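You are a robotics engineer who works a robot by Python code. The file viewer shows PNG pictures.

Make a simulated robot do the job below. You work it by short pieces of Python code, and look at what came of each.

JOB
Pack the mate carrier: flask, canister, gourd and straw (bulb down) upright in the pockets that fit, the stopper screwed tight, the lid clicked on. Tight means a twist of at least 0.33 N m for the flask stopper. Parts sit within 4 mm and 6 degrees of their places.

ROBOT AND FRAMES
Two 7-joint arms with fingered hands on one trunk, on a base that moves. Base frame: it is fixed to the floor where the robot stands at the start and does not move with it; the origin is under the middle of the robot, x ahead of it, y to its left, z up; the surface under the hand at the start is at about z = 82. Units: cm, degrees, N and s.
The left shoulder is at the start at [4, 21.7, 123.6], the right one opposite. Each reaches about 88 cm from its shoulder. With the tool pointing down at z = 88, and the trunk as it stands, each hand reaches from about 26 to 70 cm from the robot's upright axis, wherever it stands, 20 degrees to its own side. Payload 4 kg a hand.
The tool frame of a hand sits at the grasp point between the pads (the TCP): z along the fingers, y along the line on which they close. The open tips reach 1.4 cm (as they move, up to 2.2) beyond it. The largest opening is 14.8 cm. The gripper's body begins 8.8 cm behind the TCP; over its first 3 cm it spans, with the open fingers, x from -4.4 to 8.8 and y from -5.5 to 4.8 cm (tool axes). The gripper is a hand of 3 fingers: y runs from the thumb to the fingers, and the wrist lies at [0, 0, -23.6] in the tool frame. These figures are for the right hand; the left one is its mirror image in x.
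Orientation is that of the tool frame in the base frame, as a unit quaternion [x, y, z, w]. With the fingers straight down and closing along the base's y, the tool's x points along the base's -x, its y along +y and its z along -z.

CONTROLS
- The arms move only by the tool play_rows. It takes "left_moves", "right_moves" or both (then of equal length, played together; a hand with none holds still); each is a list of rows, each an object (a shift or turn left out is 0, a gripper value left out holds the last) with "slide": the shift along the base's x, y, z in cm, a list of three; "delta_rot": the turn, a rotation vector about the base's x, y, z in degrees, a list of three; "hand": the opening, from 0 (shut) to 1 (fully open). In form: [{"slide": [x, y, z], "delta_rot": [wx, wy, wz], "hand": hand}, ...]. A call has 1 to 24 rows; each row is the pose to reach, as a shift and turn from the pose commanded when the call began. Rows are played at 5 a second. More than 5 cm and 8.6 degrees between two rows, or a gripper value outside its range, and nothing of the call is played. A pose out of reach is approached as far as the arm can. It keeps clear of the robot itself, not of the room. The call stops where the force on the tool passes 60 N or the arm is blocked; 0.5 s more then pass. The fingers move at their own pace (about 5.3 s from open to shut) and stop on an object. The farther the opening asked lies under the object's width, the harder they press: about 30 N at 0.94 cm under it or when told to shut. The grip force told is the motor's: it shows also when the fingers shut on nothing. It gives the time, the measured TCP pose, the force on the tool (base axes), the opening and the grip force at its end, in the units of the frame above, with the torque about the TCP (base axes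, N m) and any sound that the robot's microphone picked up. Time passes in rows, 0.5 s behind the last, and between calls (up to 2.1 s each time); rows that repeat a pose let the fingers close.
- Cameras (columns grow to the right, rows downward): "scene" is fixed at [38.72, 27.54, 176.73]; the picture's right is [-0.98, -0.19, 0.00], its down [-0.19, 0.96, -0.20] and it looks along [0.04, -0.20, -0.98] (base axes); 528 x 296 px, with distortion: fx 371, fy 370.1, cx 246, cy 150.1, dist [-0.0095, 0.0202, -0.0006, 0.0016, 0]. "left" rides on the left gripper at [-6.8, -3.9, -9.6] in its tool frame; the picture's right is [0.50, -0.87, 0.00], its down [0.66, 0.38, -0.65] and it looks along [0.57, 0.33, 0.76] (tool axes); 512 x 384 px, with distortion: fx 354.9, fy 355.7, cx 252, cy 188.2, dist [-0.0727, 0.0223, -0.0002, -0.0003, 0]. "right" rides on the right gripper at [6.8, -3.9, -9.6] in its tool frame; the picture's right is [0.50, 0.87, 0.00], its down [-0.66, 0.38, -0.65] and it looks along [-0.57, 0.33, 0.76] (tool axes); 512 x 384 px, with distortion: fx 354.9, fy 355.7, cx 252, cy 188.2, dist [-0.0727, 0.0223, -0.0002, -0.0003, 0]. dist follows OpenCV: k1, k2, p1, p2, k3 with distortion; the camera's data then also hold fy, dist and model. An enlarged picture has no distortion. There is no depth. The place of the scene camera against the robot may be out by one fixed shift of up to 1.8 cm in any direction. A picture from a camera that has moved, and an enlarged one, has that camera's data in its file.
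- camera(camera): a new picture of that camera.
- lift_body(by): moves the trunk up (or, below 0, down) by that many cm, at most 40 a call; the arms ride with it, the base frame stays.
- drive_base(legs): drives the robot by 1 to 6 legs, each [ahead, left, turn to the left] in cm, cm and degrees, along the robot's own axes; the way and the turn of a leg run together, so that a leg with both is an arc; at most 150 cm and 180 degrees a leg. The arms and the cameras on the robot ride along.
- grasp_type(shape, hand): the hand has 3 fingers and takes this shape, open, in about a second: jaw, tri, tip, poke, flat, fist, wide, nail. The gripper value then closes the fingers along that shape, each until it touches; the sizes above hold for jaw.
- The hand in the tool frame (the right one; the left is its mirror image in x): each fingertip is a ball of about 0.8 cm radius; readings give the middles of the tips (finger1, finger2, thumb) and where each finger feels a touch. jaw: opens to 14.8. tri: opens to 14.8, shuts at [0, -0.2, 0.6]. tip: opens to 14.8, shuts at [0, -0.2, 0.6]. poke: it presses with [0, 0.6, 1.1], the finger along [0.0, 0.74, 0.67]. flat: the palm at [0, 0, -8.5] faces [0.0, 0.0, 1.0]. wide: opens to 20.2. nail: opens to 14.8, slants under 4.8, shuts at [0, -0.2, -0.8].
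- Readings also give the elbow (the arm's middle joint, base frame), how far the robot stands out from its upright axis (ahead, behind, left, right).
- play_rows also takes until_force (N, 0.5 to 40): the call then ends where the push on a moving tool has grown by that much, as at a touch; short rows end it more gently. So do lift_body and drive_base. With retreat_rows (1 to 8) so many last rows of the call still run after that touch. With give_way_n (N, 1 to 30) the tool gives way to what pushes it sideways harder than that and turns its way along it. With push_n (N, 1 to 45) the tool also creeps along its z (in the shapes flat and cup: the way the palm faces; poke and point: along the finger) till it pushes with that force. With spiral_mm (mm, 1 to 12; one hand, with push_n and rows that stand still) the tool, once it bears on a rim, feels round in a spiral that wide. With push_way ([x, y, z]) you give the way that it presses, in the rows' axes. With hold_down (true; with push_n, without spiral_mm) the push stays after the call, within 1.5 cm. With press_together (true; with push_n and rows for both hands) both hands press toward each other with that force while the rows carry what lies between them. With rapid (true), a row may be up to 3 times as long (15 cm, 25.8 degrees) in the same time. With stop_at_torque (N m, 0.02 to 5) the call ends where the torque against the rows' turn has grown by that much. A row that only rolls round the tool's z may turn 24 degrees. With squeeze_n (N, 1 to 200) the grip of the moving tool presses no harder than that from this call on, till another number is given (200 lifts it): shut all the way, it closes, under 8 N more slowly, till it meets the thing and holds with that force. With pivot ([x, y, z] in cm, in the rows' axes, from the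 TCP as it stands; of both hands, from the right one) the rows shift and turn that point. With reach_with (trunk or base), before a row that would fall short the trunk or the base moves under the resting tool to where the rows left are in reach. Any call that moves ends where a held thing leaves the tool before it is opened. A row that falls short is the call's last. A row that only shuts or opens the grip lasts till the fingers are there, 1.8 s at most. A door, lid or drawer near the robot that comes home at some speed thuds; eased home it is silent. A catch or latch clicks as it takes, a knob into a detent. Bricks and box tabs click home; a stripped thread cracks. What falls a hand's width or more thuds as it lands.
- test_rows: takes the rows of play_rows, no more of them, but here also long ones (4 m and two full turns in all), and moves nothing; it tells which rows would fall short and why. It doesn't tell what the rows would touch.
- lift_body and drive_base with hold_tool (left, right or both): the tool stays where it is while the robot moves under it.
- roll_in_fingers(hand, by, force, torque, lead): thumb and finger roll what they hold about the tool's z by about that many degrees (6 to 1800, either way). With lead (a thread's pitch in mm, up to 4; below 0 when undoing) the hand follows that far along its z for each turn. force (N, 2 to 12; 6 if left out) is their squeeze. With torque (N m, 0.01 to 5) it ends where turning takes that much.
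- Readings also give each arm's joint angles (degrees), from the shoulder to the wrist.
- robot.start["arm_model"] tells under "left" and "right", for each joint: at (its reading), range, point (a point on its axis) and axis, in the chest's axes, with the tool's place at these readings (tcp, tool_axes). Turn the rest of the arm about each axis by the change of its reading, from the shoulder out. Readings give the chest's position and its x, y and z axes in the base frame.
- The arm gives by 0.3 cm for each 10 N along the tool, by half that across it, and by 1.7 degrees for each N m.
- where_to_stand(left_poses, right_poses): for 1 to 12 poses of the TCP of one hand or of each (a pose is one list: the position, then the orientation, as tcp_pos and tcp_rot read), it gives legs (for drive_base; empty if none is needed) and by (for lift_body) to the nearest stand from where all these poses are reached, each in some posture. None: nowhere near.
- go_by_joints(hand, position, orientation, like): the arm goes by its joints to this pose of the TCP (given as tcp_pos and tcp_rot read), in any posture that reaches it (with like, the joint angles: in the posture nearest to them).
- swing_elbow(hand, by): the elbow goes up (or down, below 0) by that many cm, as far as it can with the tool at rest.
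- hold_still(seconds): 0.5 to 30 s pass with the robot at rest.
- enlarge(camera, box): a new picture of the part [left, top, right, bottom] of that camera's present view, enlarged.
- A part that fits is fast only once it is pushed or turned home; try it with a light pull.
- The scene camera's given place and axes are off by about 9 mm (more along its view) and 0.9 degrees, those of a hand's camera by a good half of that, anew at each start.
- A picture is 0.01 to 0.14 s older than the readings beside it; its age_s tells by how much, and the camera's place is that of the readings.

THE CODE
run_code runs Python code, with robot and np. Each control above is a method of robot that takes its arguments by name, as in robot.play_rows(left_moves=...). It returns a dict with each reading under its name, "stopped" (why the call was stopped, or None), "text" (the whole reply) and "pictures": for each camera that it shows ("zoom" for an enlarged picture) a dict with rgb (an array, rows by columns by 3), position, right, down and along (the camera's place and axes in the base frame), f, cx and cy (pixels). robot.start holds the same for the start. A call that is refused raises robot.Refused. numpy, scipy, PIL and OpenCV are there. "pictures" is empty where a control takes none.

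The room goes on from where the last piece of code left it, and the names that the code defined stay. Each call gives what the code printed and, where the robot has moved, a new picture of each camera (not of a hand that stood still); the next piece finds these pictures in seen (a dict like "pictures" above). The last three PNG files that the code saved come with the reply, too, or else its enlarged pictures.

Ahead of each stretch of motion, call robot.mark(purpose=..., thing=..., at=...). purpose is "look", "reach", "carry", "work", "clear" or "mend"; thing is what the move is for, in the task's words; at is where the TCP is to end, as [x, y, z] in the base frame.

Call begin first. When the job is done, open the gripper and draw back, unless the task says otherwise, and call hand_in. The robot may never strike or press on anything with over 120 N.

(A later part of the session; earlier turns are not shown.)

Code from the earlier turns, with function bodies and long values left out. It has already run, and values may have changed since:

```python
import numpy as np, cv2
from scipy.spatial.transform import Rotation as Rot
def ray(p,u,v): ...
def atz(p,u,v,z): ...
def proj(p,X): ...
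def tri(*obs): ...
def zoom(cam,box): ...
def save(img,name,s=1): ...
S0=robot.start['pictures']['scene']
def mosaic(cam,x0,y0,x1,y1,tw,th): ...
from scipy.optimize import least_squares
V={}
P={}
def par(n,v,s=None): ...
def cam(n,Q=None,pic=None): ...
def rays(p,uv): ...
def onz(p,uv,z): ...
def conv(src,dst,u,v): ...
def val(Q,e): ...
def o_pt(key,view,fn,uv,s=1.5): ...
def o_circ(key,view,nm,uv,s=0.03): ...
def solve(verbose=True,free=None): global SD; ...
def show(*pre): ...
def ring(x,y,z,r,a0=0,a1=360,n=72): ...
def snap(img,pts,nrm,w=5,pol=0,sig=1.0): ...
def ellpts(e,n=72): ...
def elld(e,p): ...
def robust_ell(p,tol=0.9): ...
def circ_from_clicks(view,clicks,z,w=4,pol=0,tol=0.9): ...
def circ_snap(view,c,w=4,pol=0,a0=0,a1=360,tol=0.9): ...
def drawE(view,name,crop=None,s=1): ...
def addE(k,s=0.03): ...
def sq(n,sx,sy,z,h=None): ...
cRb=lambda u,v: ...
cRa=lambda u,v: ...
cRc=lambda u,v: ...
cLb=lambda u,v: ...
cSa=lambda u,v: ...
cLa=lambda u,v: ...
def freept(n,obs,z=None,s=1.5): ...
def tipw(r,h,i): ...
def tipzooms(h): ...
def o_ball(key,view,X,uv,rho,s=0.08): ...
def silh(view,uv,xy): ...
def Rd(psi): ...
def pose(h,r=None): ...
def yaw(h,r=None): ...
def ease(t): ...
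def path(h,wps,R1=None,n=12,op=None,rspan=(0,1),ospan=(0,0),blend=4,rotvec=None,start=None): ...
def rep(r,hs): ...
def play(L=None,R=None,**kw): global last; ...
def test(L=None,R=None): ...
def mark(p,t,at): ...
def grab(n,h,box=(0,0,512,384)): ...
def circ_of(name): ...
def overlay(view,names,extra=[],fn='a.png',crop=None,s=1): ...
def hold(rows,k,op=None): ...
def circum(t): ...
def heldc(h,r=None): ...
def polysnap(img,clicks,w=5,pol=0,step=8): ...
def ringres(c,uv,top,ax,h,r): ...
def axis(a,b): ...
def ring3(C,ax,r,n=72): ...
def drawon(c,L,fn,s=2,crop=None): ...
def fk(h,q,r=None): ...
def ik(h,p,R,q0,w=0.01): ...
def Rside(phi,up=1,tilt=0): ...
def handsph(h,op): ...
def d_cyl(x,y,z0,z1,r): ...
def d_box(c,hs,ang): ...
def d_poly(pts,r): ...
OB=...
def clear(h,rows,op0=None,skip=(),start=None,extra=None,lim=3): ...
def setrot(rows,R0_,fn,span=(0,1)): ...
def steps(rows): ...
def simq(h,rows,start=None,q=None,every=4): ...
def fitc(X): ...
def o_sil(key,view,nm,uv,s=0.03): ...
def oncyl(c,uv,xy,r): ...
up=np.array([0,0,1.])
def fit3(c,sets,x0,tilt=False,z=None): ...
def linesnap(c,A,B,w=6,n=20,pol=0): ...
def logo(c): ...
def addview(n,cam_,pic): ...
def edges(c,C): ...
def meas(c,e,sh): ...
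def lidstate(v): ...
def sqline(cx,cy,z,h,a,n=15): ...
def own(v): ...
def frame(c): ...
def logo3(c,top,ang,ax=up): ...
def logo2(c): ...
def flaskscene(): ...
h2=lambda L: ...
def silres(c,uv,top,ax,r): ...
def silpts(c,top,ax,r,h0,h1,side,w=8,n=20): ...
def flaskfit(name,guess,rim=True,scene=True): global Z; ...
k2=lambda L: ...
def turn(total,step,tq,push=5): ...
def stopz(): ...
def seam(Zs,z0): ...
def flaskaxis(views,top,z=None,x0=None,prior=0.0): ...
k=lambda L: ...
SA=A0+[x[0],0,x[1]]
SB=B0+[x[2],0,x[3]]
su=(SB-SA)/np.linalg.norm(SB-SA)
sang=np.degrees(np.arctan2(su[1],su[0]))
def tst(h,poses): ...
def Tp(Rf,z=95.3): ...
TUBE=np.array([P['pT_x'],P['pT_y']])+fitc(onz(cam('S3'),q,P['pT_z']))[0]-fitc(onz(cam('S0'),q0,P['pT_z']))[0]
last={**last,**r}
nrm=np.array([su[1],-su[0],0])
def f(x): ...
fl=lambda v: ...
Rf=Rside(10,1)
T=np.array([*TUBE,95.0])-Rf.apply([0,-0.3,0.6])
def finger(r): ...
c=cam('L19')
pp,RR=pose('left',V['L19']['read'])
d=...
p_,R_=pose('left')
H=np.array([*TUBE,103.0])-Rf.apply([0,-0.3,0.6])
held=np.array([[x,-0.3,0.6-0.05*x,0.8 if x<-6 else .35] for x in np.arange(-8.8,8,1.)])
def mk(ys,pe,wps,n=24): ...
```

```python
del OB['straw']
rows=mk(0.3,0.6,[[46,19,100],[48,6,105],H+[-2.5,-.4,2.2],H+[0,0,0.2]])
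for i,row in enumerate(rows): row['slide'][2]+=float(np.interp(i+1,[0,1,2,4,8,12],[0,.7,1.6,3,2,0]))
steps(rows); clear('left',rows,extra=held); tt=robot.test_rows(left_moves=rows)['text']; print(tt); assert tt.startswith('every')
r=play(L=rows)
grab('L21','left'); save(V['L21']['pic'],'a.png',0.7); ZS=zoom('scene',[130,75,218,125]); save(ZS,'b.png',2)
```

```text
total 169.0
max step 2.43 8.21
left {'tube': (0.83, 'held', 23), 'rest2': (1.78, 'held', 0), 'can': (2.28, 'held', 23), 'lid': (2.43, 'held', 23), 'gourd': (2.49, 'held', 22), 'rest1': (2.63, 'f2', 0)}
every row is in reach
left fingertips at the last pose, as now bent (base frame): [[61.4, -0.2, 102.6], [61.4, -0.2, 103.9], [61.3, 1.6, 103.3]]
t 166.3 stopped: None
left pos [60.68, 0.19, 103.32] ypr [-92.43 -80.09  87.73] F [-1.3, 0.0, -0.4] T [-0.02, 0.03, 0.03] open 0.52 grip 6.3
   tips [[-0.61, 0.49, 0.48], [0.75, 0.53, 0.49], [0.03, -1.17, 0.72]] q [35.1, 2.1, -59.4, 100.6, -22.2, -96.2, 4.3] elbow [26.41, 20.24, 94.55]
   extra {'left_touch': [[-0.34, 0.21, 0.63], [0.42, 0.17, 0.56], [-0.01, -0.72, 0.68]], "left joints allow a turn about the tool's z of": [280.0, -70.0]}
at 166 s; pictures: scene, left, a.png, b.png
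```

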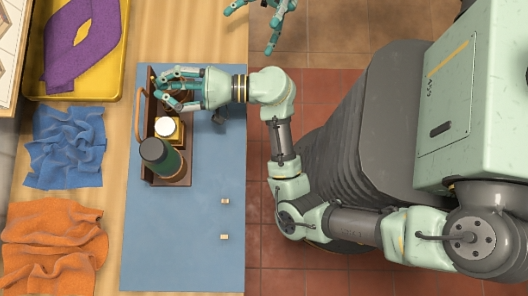

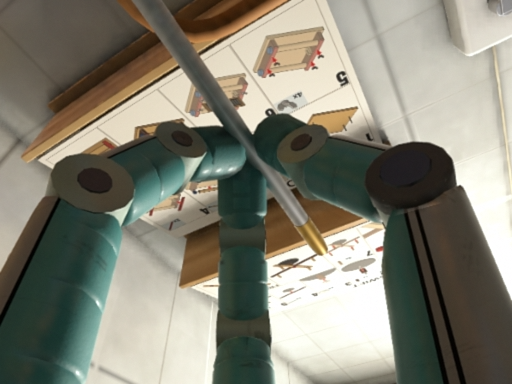

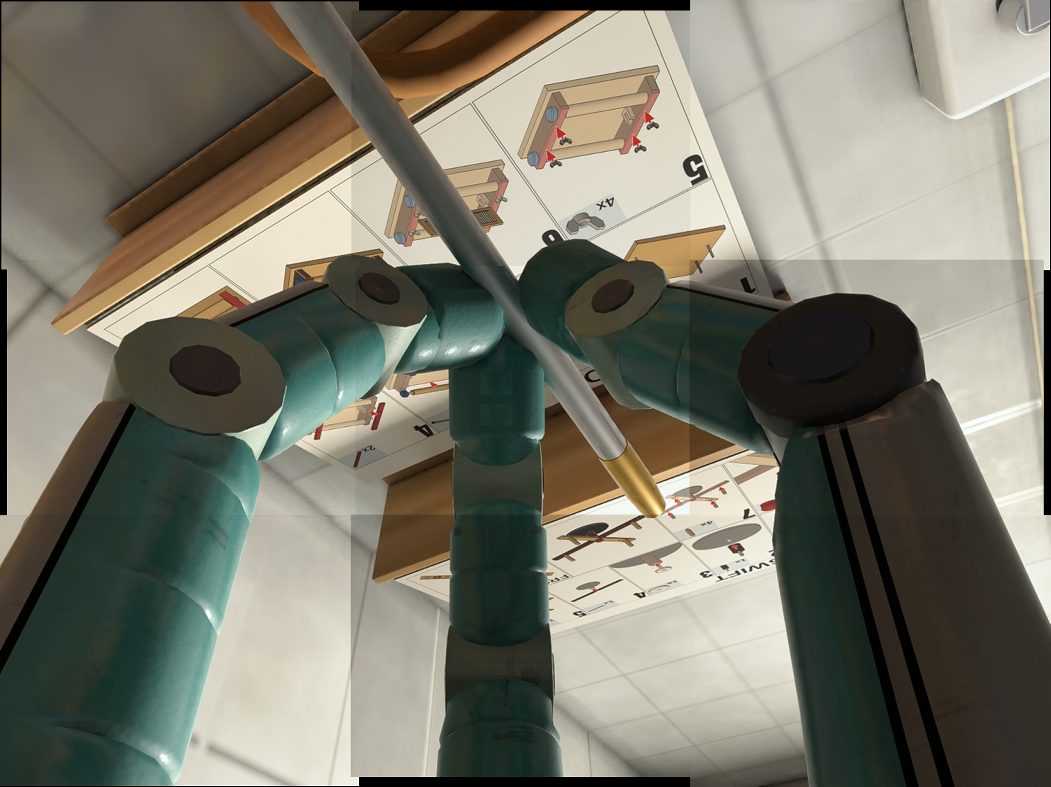

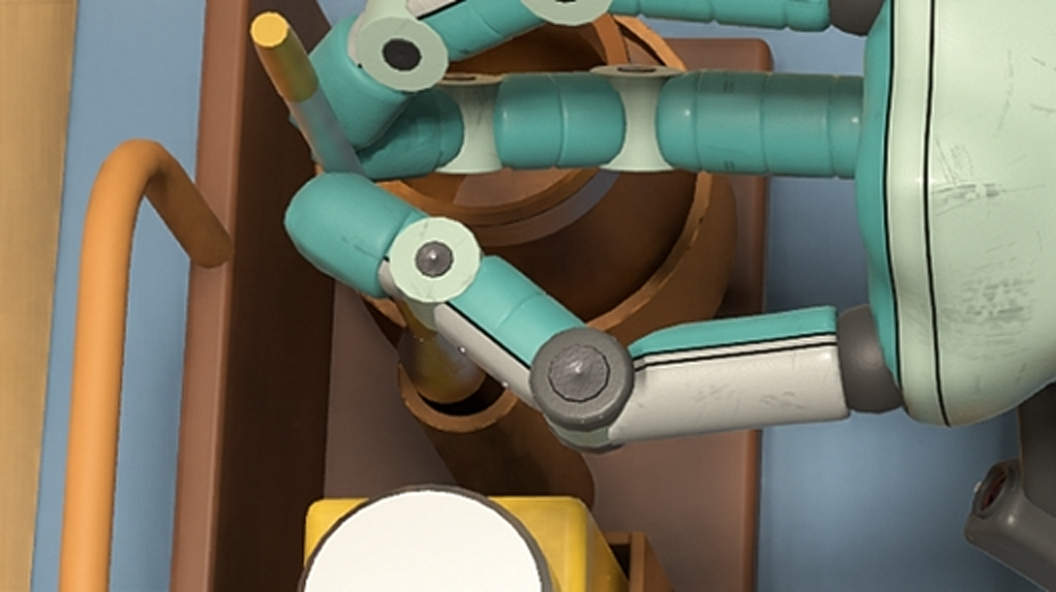

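```python
cs=cam('S0',pic=ZS); p_,R_=pose('left'); print(R_.as_matrix())
gg=np.clip((ZS['rgb']/255.)**0.6*380,0,255)
bq=polysnap(gg,h2([(401,345),(403,375),(418,396),(443,403),(468,395),(482,378)]),2.5,step=2)
top_=onz(cs,h2([(270,30)]),p_[2]+7.87)[0]; print('mouth',top_,'pinch',p_+R_.apply([0,-0.3,0.6]))
zb=p_[2]-9.5+1.05; print('bulb',fitc(onz(cs,bq,zb)),zb)
tq=polysnap(gg,h2([(402,395),(420,421),(455,433),(492,425),(513,405)]),2.5,step=2); print('tube',fit3(cs,[(tq,0,1.295)],[*TUBE,92.65],z=92.65),TUBE)
cg=dict(cs);cg['rgb']=gg; drawon(cg,[onz(cs,bq,zb),onz(cs,tq,92.65),ring(*TUBE,zb,0.8,24)],'b.png',6,(1000,800,1800,1400))
for z in (95.2,94.7,94.3):
    for op in (0.5,1.5): print(z,op,end=' '); clear('left',[dict(slide=[0,0,0])],op,start=(np.r_[p_[:2]+[0.1,0.1],z],R_),lim=1.5)
```

```text
[[ 0.01  0.17  0.99]
 [-0.   -0.99  0.17]
 [ 1.   -0.   -0.01]]
mouth [ 60.53   1.33 111.19] pinch [ 61.22   0.59 103.32]
bulb (array([61.05,  1.18]), np.float64(0.9038832357802274)) 94.86999999999999
tube (array([61.29,  0.67, 92.65, -0.  , -0.  ]), np.float64(0.008)) [61.37  0.71]
95.2 0.5 left {'tube': (-0.24, 'f1', 0), 'lid': (0.14, 'th', 0), 'gourd': (0.51, 'f1', 0), 'can': (0.76, 'th', 0)}
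95.2 1.5 left {'tube': (-0.37, 'f1', 0), 'lid': (-0.07, 'th', 0), 'gourd': (0.43, 'f1', 0), 'can': (0.76, 'th', 0)}
94.7 0.5 left {'tube': (-0.62, 'f1', 0), 'lid': (0.13, 'th', 0), 'can': (0.27, 'th', 0), 'gourd': (0.51, 'f1', 0)}
94.7 1.5 left {'tube': (-0.68, 'f1', 0), 'lid': (-0.08, 'th', 0), 'can': (0.26, 'th', 0), 'gourd': (0.43, 'f1', 0), 'pG': (1.41, 'f1', 0)}
94.3 0.5 left {'tube': (-0.75, 'f1', 0), 'can': (-0.13, 'th', 0), 'lid': (0.13, 'th', 0), 'gourd': (0.51, 'f1', 0)}
94.3 1.5 left {'tube': (-0.87, 'f1', 0), 'can': (-0.14, 'th', 0), 'lid': (-0.08, 'th', 0), 'gourd': (0.43, 'f1', 0), 'pG': (1.1, 'f1', 0)}
at 166 s; pictures: b.png
```

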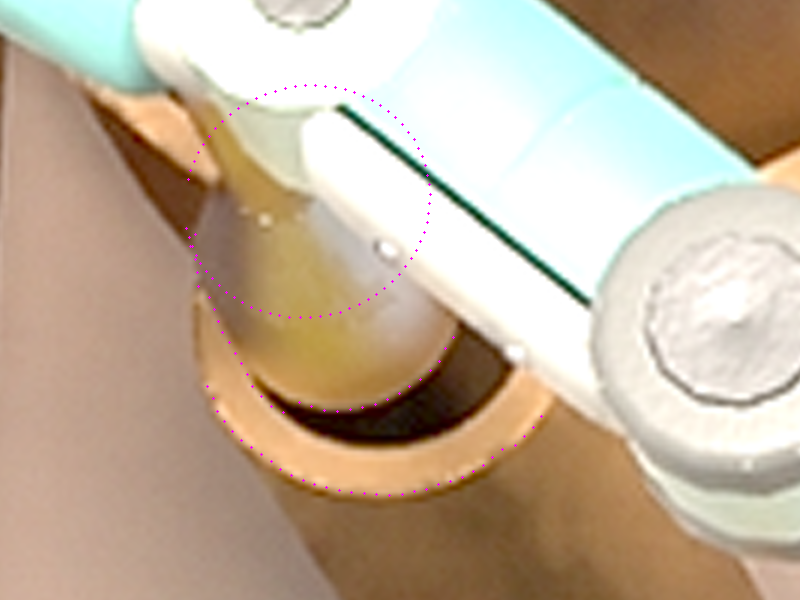

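```python
line=np.array([p_+R_.apply([x,-0.3,0.6]) for x in np.linspace(-9.5,7.87,36)])
drawon(cs,[ring3(tipw(last,'left',i),cs['along'],0.9) for i in range(3)]+[line],'b.png',3,(250,0,1200,800))
c=cam('L21'); drawon(c,[line],'a.png',1,(300,0,1100,900))
c=cam('L19'); drawon(c,[np.linspace(SA,SB,30)],'c.png',1,(300,0,1100,900))
```

```text
at 166 s; pictures: b.png, a.png, c.png
```

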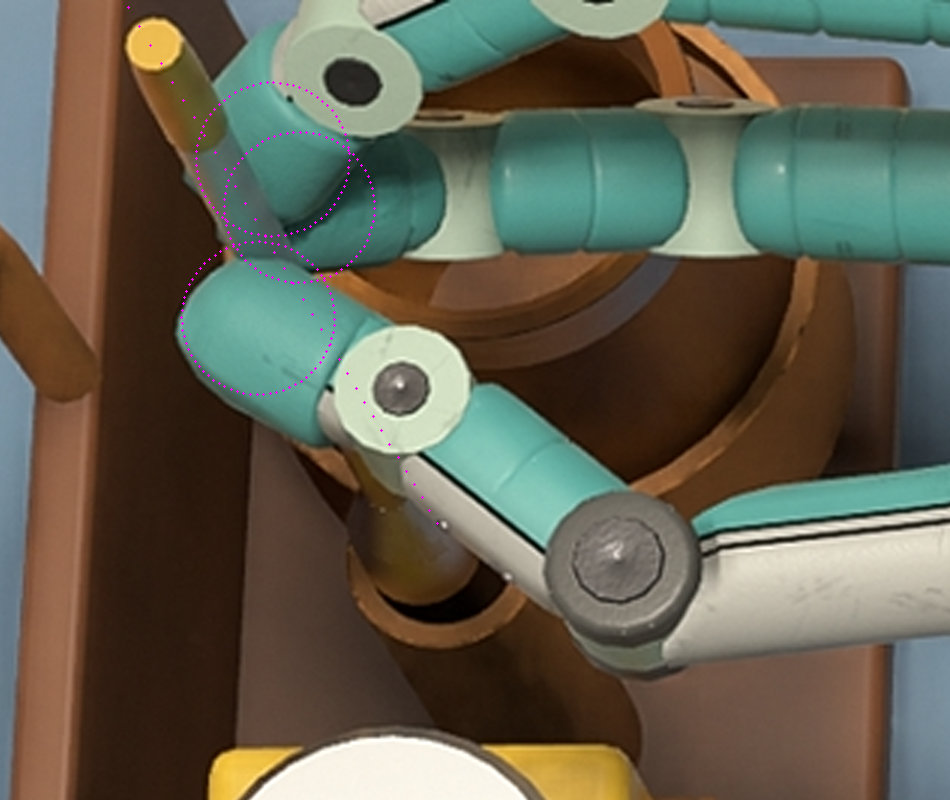

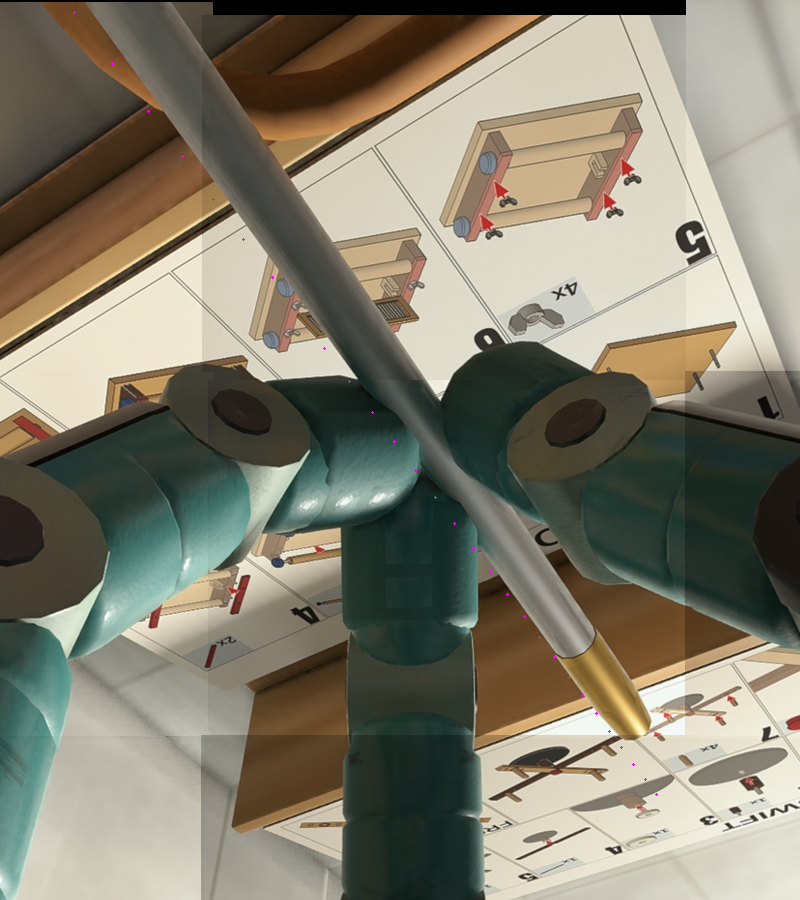

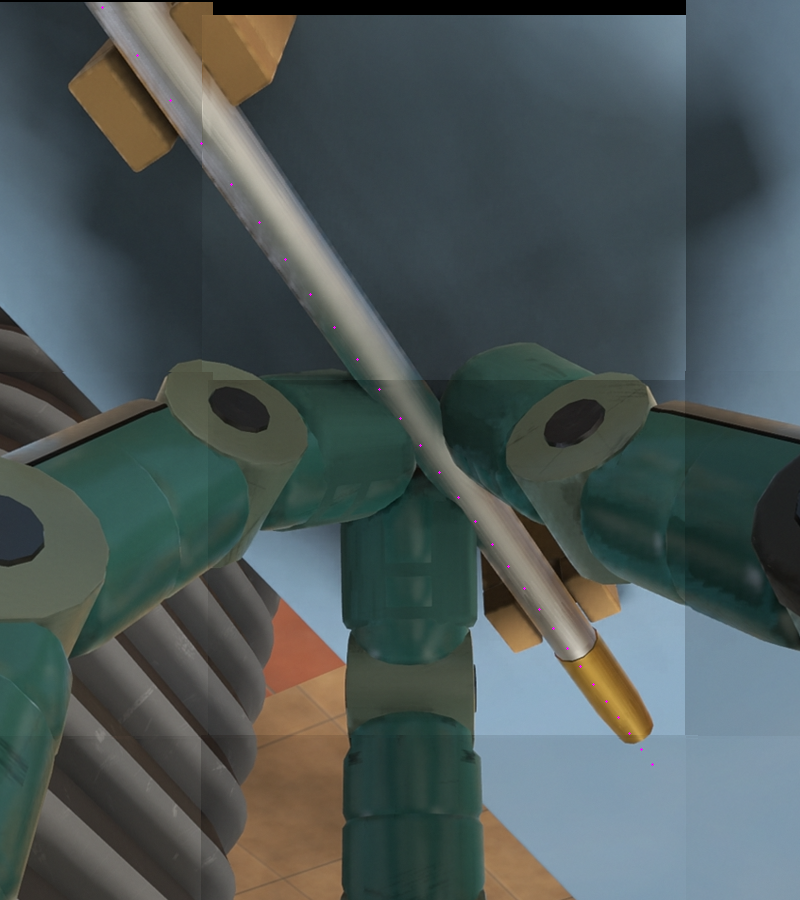

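```python
xs_=np.linspace(5,8,61); uv=proj(cs,[p_+R_.apply([x,-0.3,0.6]) for x in xs_]); j=np.linalg.norm(uv-h2([(270,30)]),axis=1).argmin(); print('mouth x by scene',xs_[j])
uv=proj(cam('L21'),[p_+R_.apply([x,-0.55,0.65]) for x in xs_]); j2=np.linalg.norm(uv-[933,725],axis=1).argmin(); print('by hand cam',xs_[j2])
for m in (xs_[j],xs_[j2]):
    zb=p_[2]+m-17.36+1.0; print(zb,fitc(onz(cs,bq,zb)),fit3(cs,[(bq,0,0.82)],[61.3,.7,zb],z=zb)[0])
lidc=fitc(onz(cam('S3'),circ_from_clicks('S3',[(208,519),(328,519),(268,461),(268,577)],95.15,3,-1),95.15)); print('lid',lidc)
X=onz(cs,h2([(385,292),(432,303),(440,335),(480,372),(520,398),(550,422),(582,427)]),103.6); print(np.linalg.norm(X[:,:2]-lidc[0],axis=1)-2.47)
X=onz(cs,h2([(465,74),(560,72),(630,66),(720,68)]),101); print('gourd',np.linalg.norm(X[:,:2]-[62.25,-5.3],axis=1)-3.05)
```

```text
mouth x by scene 5.8
by hand cam 6.05
92.75999999999999 (array([61.63,  0.53]), np.float64(0.927246687273376)) [61.61  0.66 92.76 -0.    0.  ]
93.00999999999999 (array([61.56,  0.61]), np.float64(0.9244785058180689)) [61.54  0.73 93.01 -0.    0.  ]
lid (array([60.37,  6.26]), np.float64(2.294239080417994))
[0.96 1.12 0.73 0.82 1.25 1.64 2.18]
gourd [0.49 1.45 2.36 3.8 ]
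at 166 s; pictures: none, as the robot has not moved
```

```python
rv=fl(2.0*su); zs=(0.1,0.35,0.7,1.1,1.6,2.1,2.6,3.1,3.6,4.1,4.6,5.1,5.6,6.1,6.5,6.8,7.0,7.15,7.3,7.45,7.6,7.75,7.9)
rows=[dict(slide=[-0.2,-0.02,-z],delta_rot=rv) for z in zs]
r=play(L=rows,pivot=fl(R_.apply([-10.4,-0.3,0.9])),until_force=2.5)
ZS=zoom('scene',[130,75,218,125]); save(ZS,'b.png',2)
grab('L22','left'); save(np.hstack([V[v]['pic']['rgb'][:800,330:1030] for v in ('L21','L22')]),'a.png')
```

```text
t 171.3 stopped: None
left pos [61.0, 0.22, 95.58] ypr [-99.85 -79.96  80.31] F [-0.6, -0.2, 1.0] T [0.01, 0.01, -0.01] open 0.51 grip 5.5
   tips [[-0.47, 0.49, 0.43], [0.75, 0.53, 0.49], [0.03, -1.17, 0.72]] q [31.9, 3.0, -62.7, 90.5, -28.3, -90.4, 13.6] elbow [24.45, 20.91, 92.96]
   extra {'left_touch': [[-0.31, 0.17, 0.56], [0.34, 0.17, 0.62], [-0.02, -0.7, 0.67]], "left joints allow a turn about the tool's z of": [270.0, -80.0]}
at 171 s; pictures: scene, left, b.png, a.png
```

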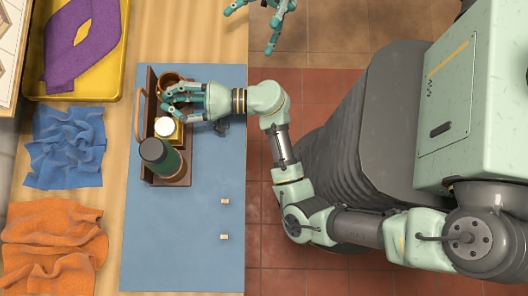

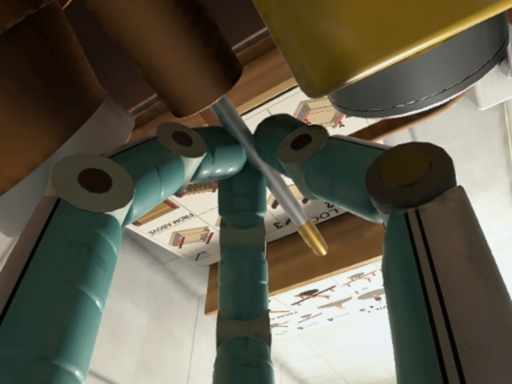

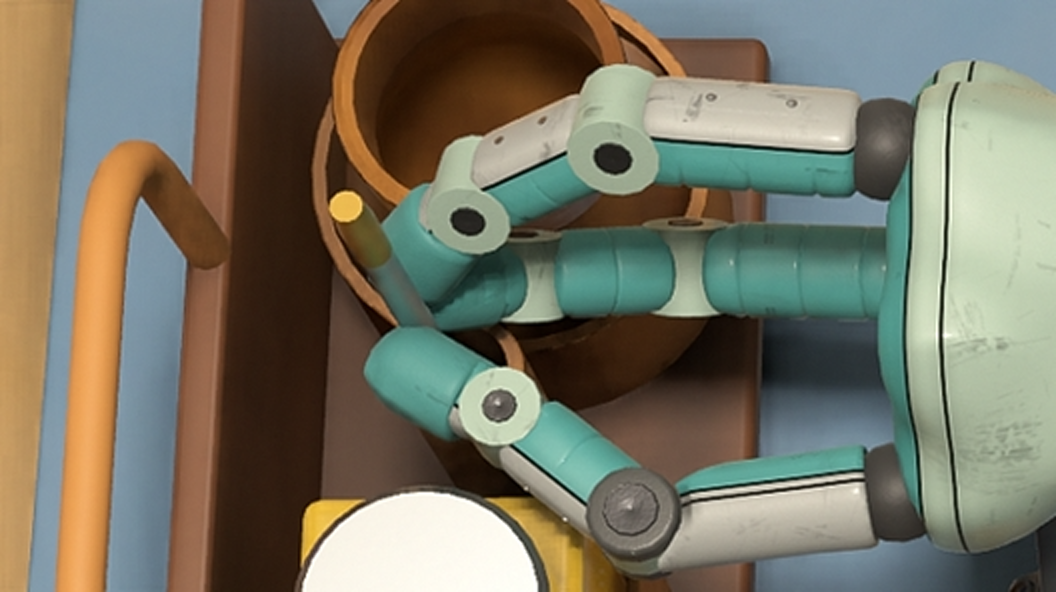

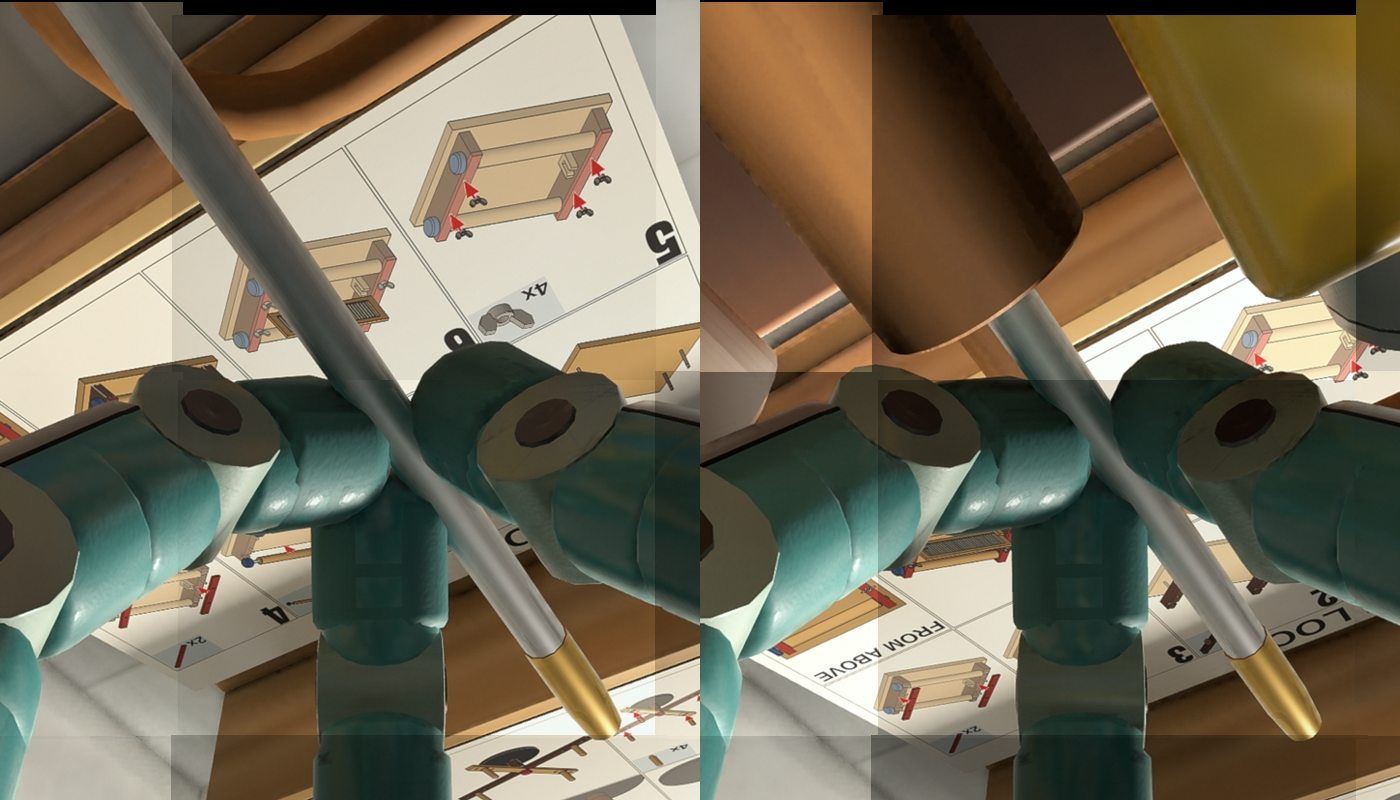

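```python
cs=cam('S0',pic=ZS); p_,R_=pose('left')
print('mouth',onz(cs,h2([(347,208)]),P['pl_z']+17.36),'pinch',p_+R_.apply([0,-0.3,0.6]),TUBE)
c=cam('L22'); ta=polysnap(c['rgb'],[(345,120),(420,232),(495,335)]); tb=polysnap(c['rgb'],[(600,25),(655,115),(705,192)]); te=polysnap(c['rgb'],[(535,353),(600,330),(660,290),(700,245)],step=5)
s=least_squares(lambda x:np.r_[silres(c,ta,x,up,1.295),silres(c,tb,x,up,1.295),ringres(c,te,x,up,0,1.295)],[*TUBE,92.65],loss='soft_l1',f_scale=.02); print('tube in hand cam',s.x)
sh=np.r_[TUBE,P['pT_z']]-s.x; c2=dict(c); c2['position']=c['position']+sh
print('gold edge',tri((cs,*h2([(372,252)])[0]),(c2,878,644)),'tip',tri((cs,*h2([(347,208)])[0]),(c2,935,724)))
r=robot.hold_still(seconds=0.5); last={**last,**r}; print(r['left_mean force'])
```

```text
mouth [[ 61.5    0.88 101.9 ]] pinch [61.54  0.62 95.56] [61.37  0.71]
tube in hand cam [61.42  1.01 92.74]
gold edge (array([61.6 ,  0.77, 99.41]), [np.float64(0.020770406759049585), np.float64(0.02077040675904521)]) tip (array([ 61.62,   0.76, 101.52]), [np.float64(0.007782211886827544), np.float64(0.007782211886840462)])
[-0.28, -0.24, 2.52]
at 172 s; pictures: scene
```

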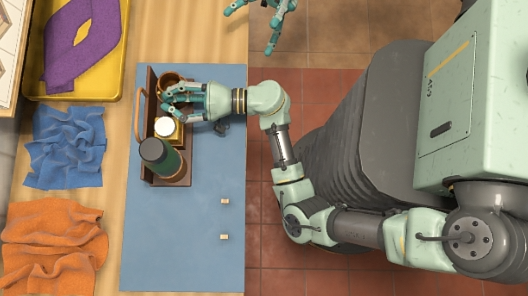

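```python
back=-np.array([np.cos(np.radians(10)),np.sin(np.radians(10)),0]); e=p_+back*14+[0,0,4]
rows=[dict(slide=[-0.1,0,0.1],hand=1.9/14.8),dict(slide=[-0.1,0,0.1]),dict(slide=[-0.1,0,0.1])]+path('left',[p_+back*4+[0,0,0.8],e],None,n=9)
for row in rows[3:]: row['slide'][0]-=0.1; row['slide'][2]+=0.1
clear('left',rows); tt=robot.test_rows(left_moves=rows)['text']; print(tt); assert tt.startswith('every')
mark('clear','straw',e)
r=play(L=rows)
S4=mosaic('scene',120,40,250,296,88,49); save(S4['rgb'][:1300,:900],'a.png'); ZS=zoom('scene',[130,75,218,125]); save(ZS,'b.png',2)
grab('L23','left'); save(V['L23']['pic'],'c.png',0.8)
```

```text
left {'tube': (-0.05, 'f1', 2), 'lid': (0.05, 'th', 2), 'gourd': (0.31, 'f1', 2), 'can': (1.17, 'th', 0), 'pG': (2.13, 'f1', 2)}
every row is in reach
left fingertips at the last pose, as now bent (base frame): [[47.7, -2.6, 99.0], [47.7, -2.6, 100.2], [47.6, -0.8, 99.5]]
t 174.7 stopped: None
left pos [47.04, -2.25, 99.44] ypr [-100.68  -79.93   79.32] F [0.5, -0.7, -0.3] T [0.01, 0.04, 0.0] open 2.1 grip 0.0
   tips [[-1.52, 0.92, 0.51], [1.51, 0.91, 0.57], [-0.05, -1.74, 0.61]] q [24.5, 1.8, -74.0, 113.2, -24.5, -116.9, 13.2] elbow [19.9, 19.94, 90.46]
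   extra {"left joints allow a turn about the tool's z of": [230.0, 0.0]}
at 175 s; pictures: scene, left, a.png, b.png, c.png
```

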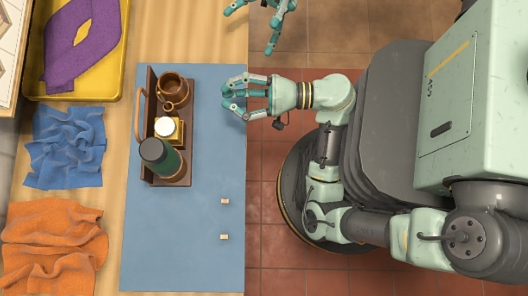

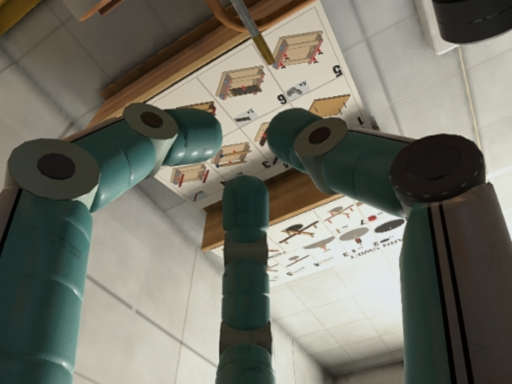

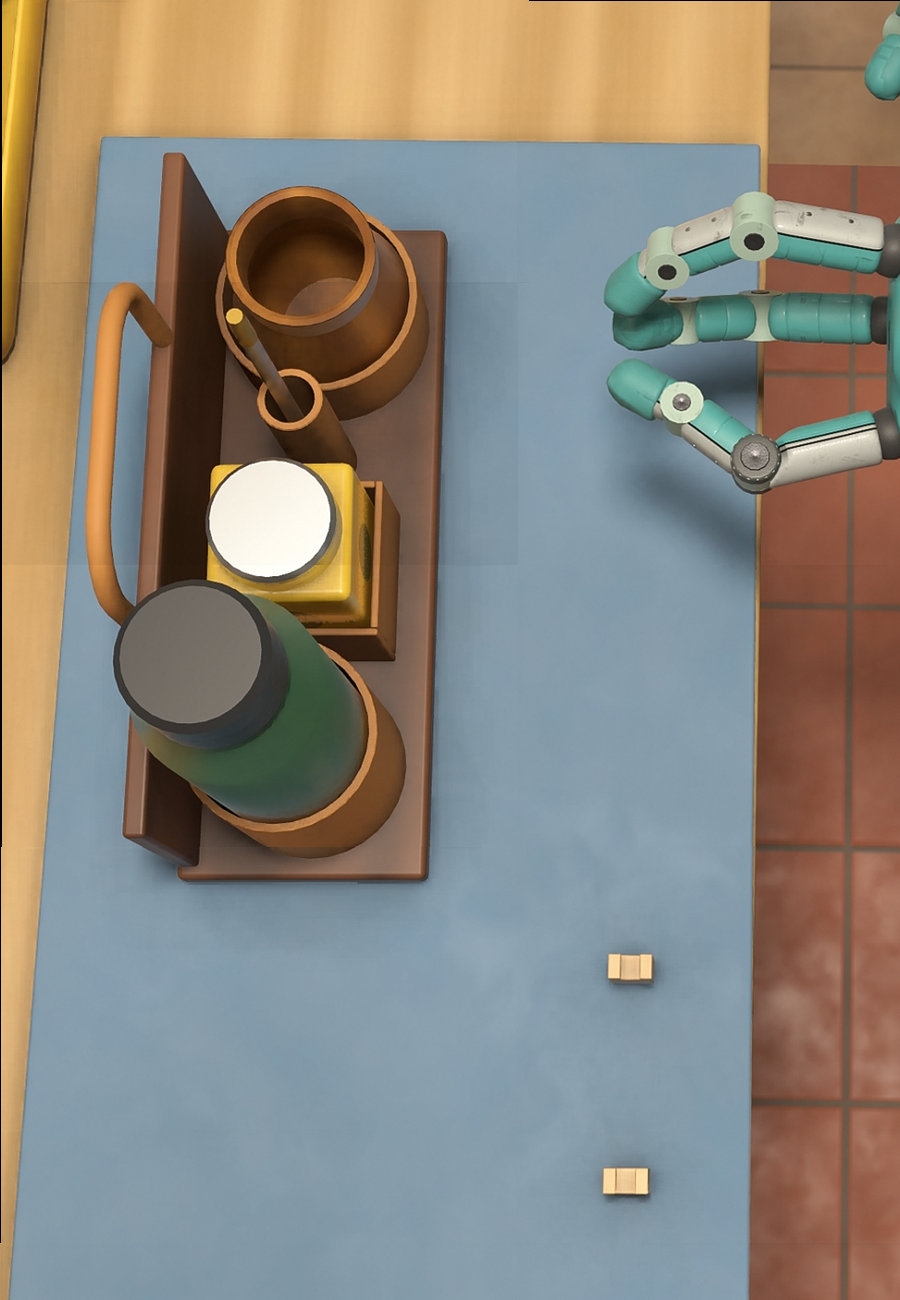

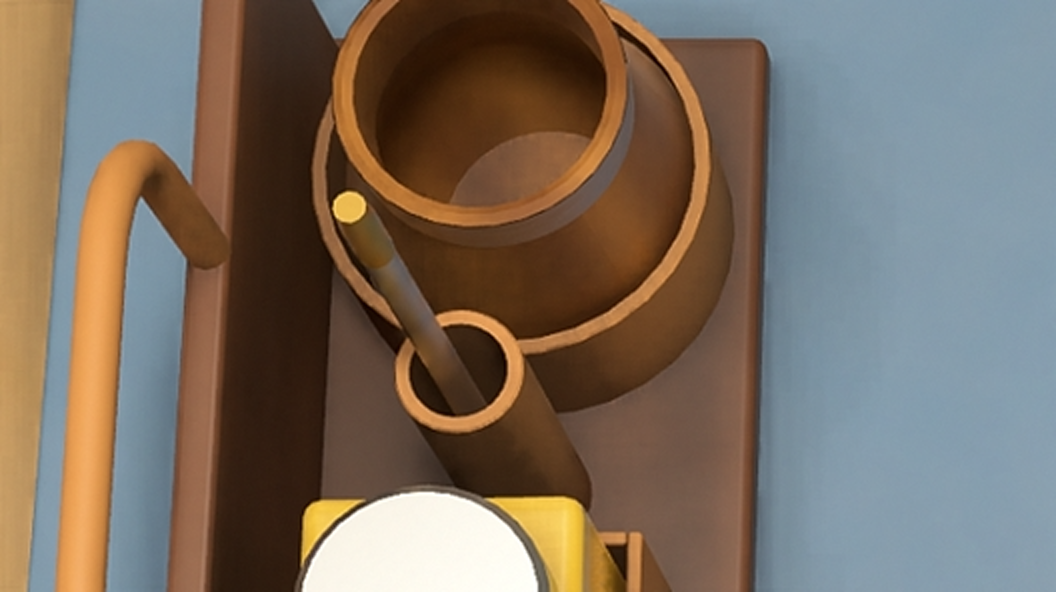

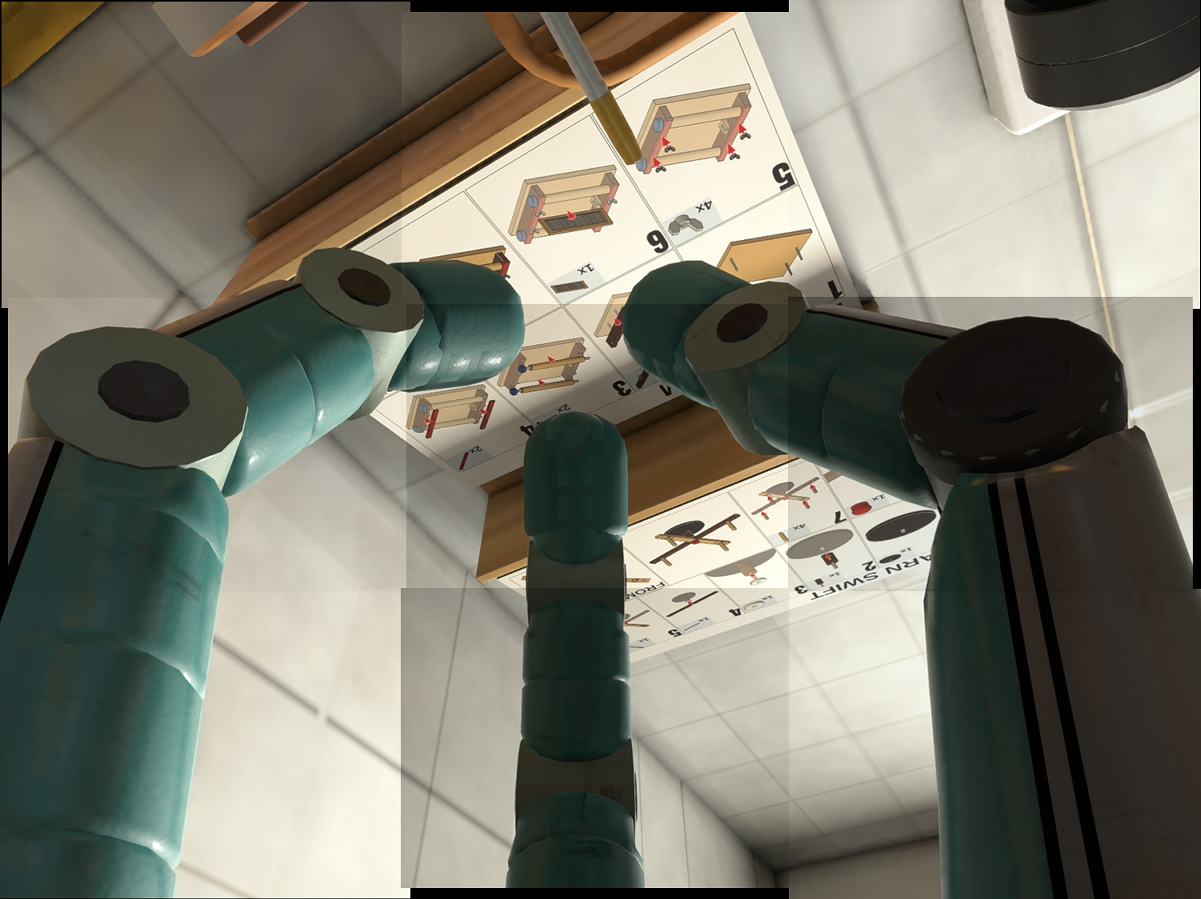

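```python
mark('clear','straw',last['left_tcp_pos'])
r=play(L=[dict(hand=1.0),dict(hand=1.0)])
S5=mosaic('scene',120,40,250,296,88,49); addview('S5','scene',S5); c=cam('S5')
def cen(q,z,r_): return fit3(c,[(q,0,r_)],[60,5,z],z=z)[0][:2] if False else least_squares(lambda x:ringres(c,q,np.r_[x,z],up,0,r_),fitc(onz(c,q,z))[0],loss='soft_l1',f_scale=.02).x
im=S5['rgb']; dz=1.33
pG=cen(polysnap(im,[(385,236),(408,285),(398,335),(368,372),(335,383)],2,step=3),P['pG_z'],P['pG_ri']); go=cen(circ_from_clicks('S5',[(226,257),(374,255),(300,187),(300,326)],92.7,3,0),P['go_z']+dz,P['go_ro'])
pT=cen(circ_snap('S5',(*TUBE,P['pT_z'],P['pT_ri']),4,1),P['pT_z'],P['pT_ri'])
pF=cen(polysnap(im,[(335,662),(362,700),(368,750),(345,797),(295,824),(245,820),(205,792)],2,step=3),P['pF_z'],P['pF_ri']); stp=cen(circ_from_clicks('S5',[(120,654),(261,654),(191,585),(189,723)],106,3,-1),104.65+dz,P['st_rt'])
lid=cen(circ_from_clicks('S5',[(209,519),(329,519),(269,461),(269,577)],95.15,3,-1),93.85+dz,P['lid_rt'])
pS=np.array([P['pS_x'],P['pS_y']])+0.6*(pT-[P['pT_x'],P['pT_y']])+0.4*(pF-[P['pF_x'],P['pF_y']])
tip,res=tri((c,234,316),(cam('L23'),632/0.8,160/0.8))
print('gourd off',go-pG,'canister off',lid-pS,'flask top off',stp-pF,'straw tip',tip,res,'off',tip[:2]-pT,'lean',np.degrees(np.linalg.norm(tip[:2]-pT)/17.3))
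save(np.hstack([S0['rgb'],robot.camera(camera='scene')['pictures']['scene']['rgb']]),'b.png',1.4); save(im[100:950,50:550],'a.png')
```

```text
t 176.5 stopped: None
left pos [47.05, -2.24, 99.44] ypr [-101.26  -79.99   78.82] F [1.6, 0.6, 0.3] T [-0.04, 0.02, 0.0] open 14.69 grip 0.2
   tips [[-7.19, 4.14, 0.49], [7.14, 4.09, 0.63], [-0.03, -8.24, 0.62]] q [24.5, 1.8, -74.0, 113.2, -24.5, -116.9, 13.2] elbow [19.9, 19.94, 90.46]
   extra {'left_mean force': [-0.02, 0.1, -0.05], 'right_mean force': [-0.13, 0.23, 0.02], "left joints allow a turn about the tool's z of": [230.0, 0.0]}
gourd off [-0.15 -0.1 ] canister off [0.03 0.02] flask top off [ 0.06 -0.04] straw tip [ 61.53   0.91 101.69] [np.float64(0.11136136009852543), np.float64(0.11136136009853202)] off [0.16 0.21] lean 0.8856555493272524
at 177 s; pictures: scene, left, b.png, a.png
```

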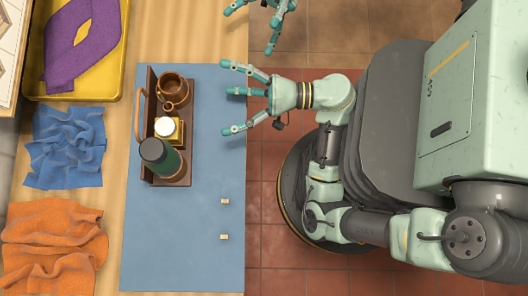

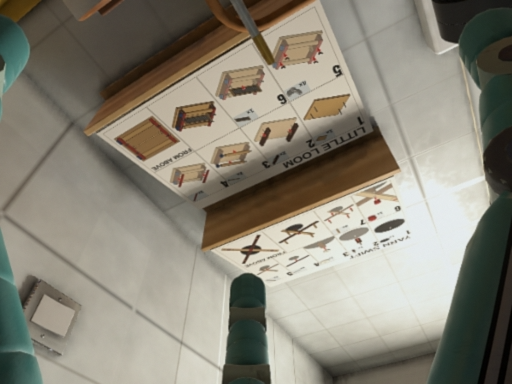

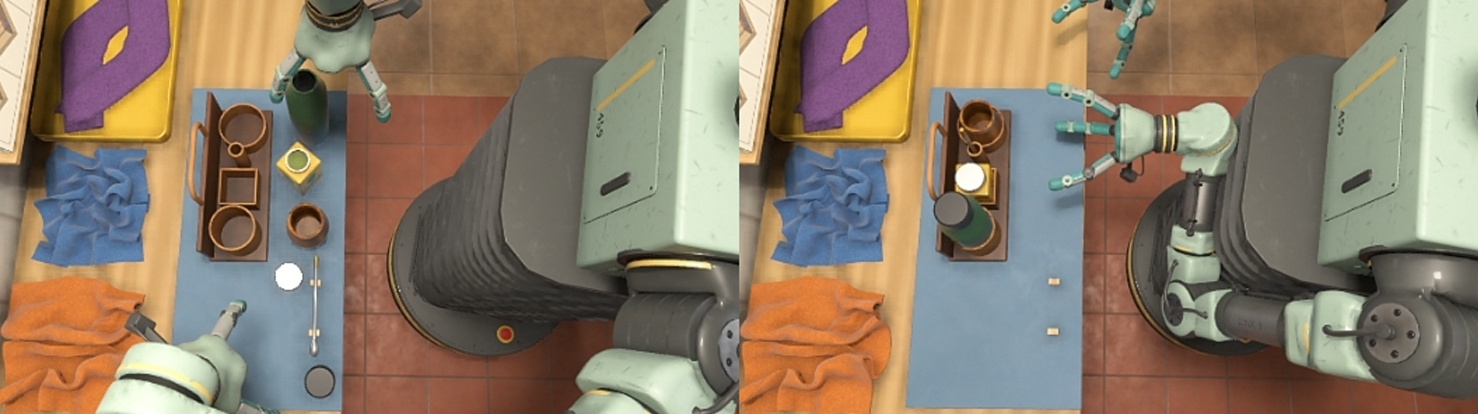

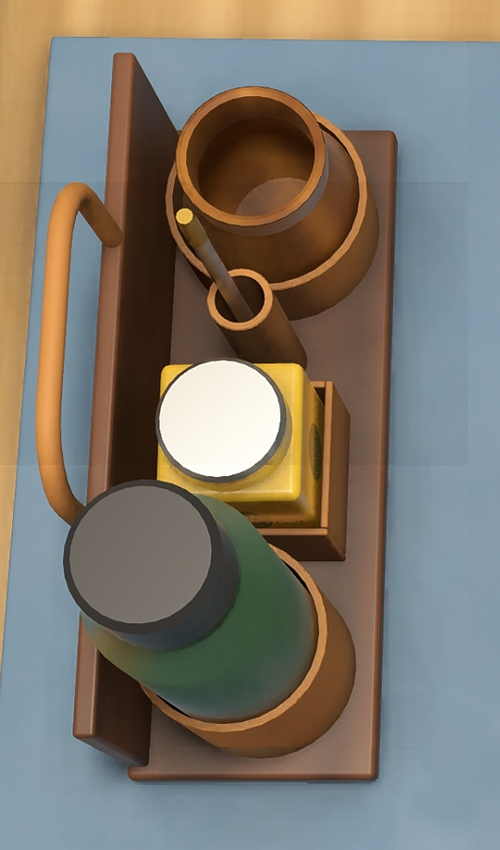

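Request:
hand_in()

```text
Handed in.
```

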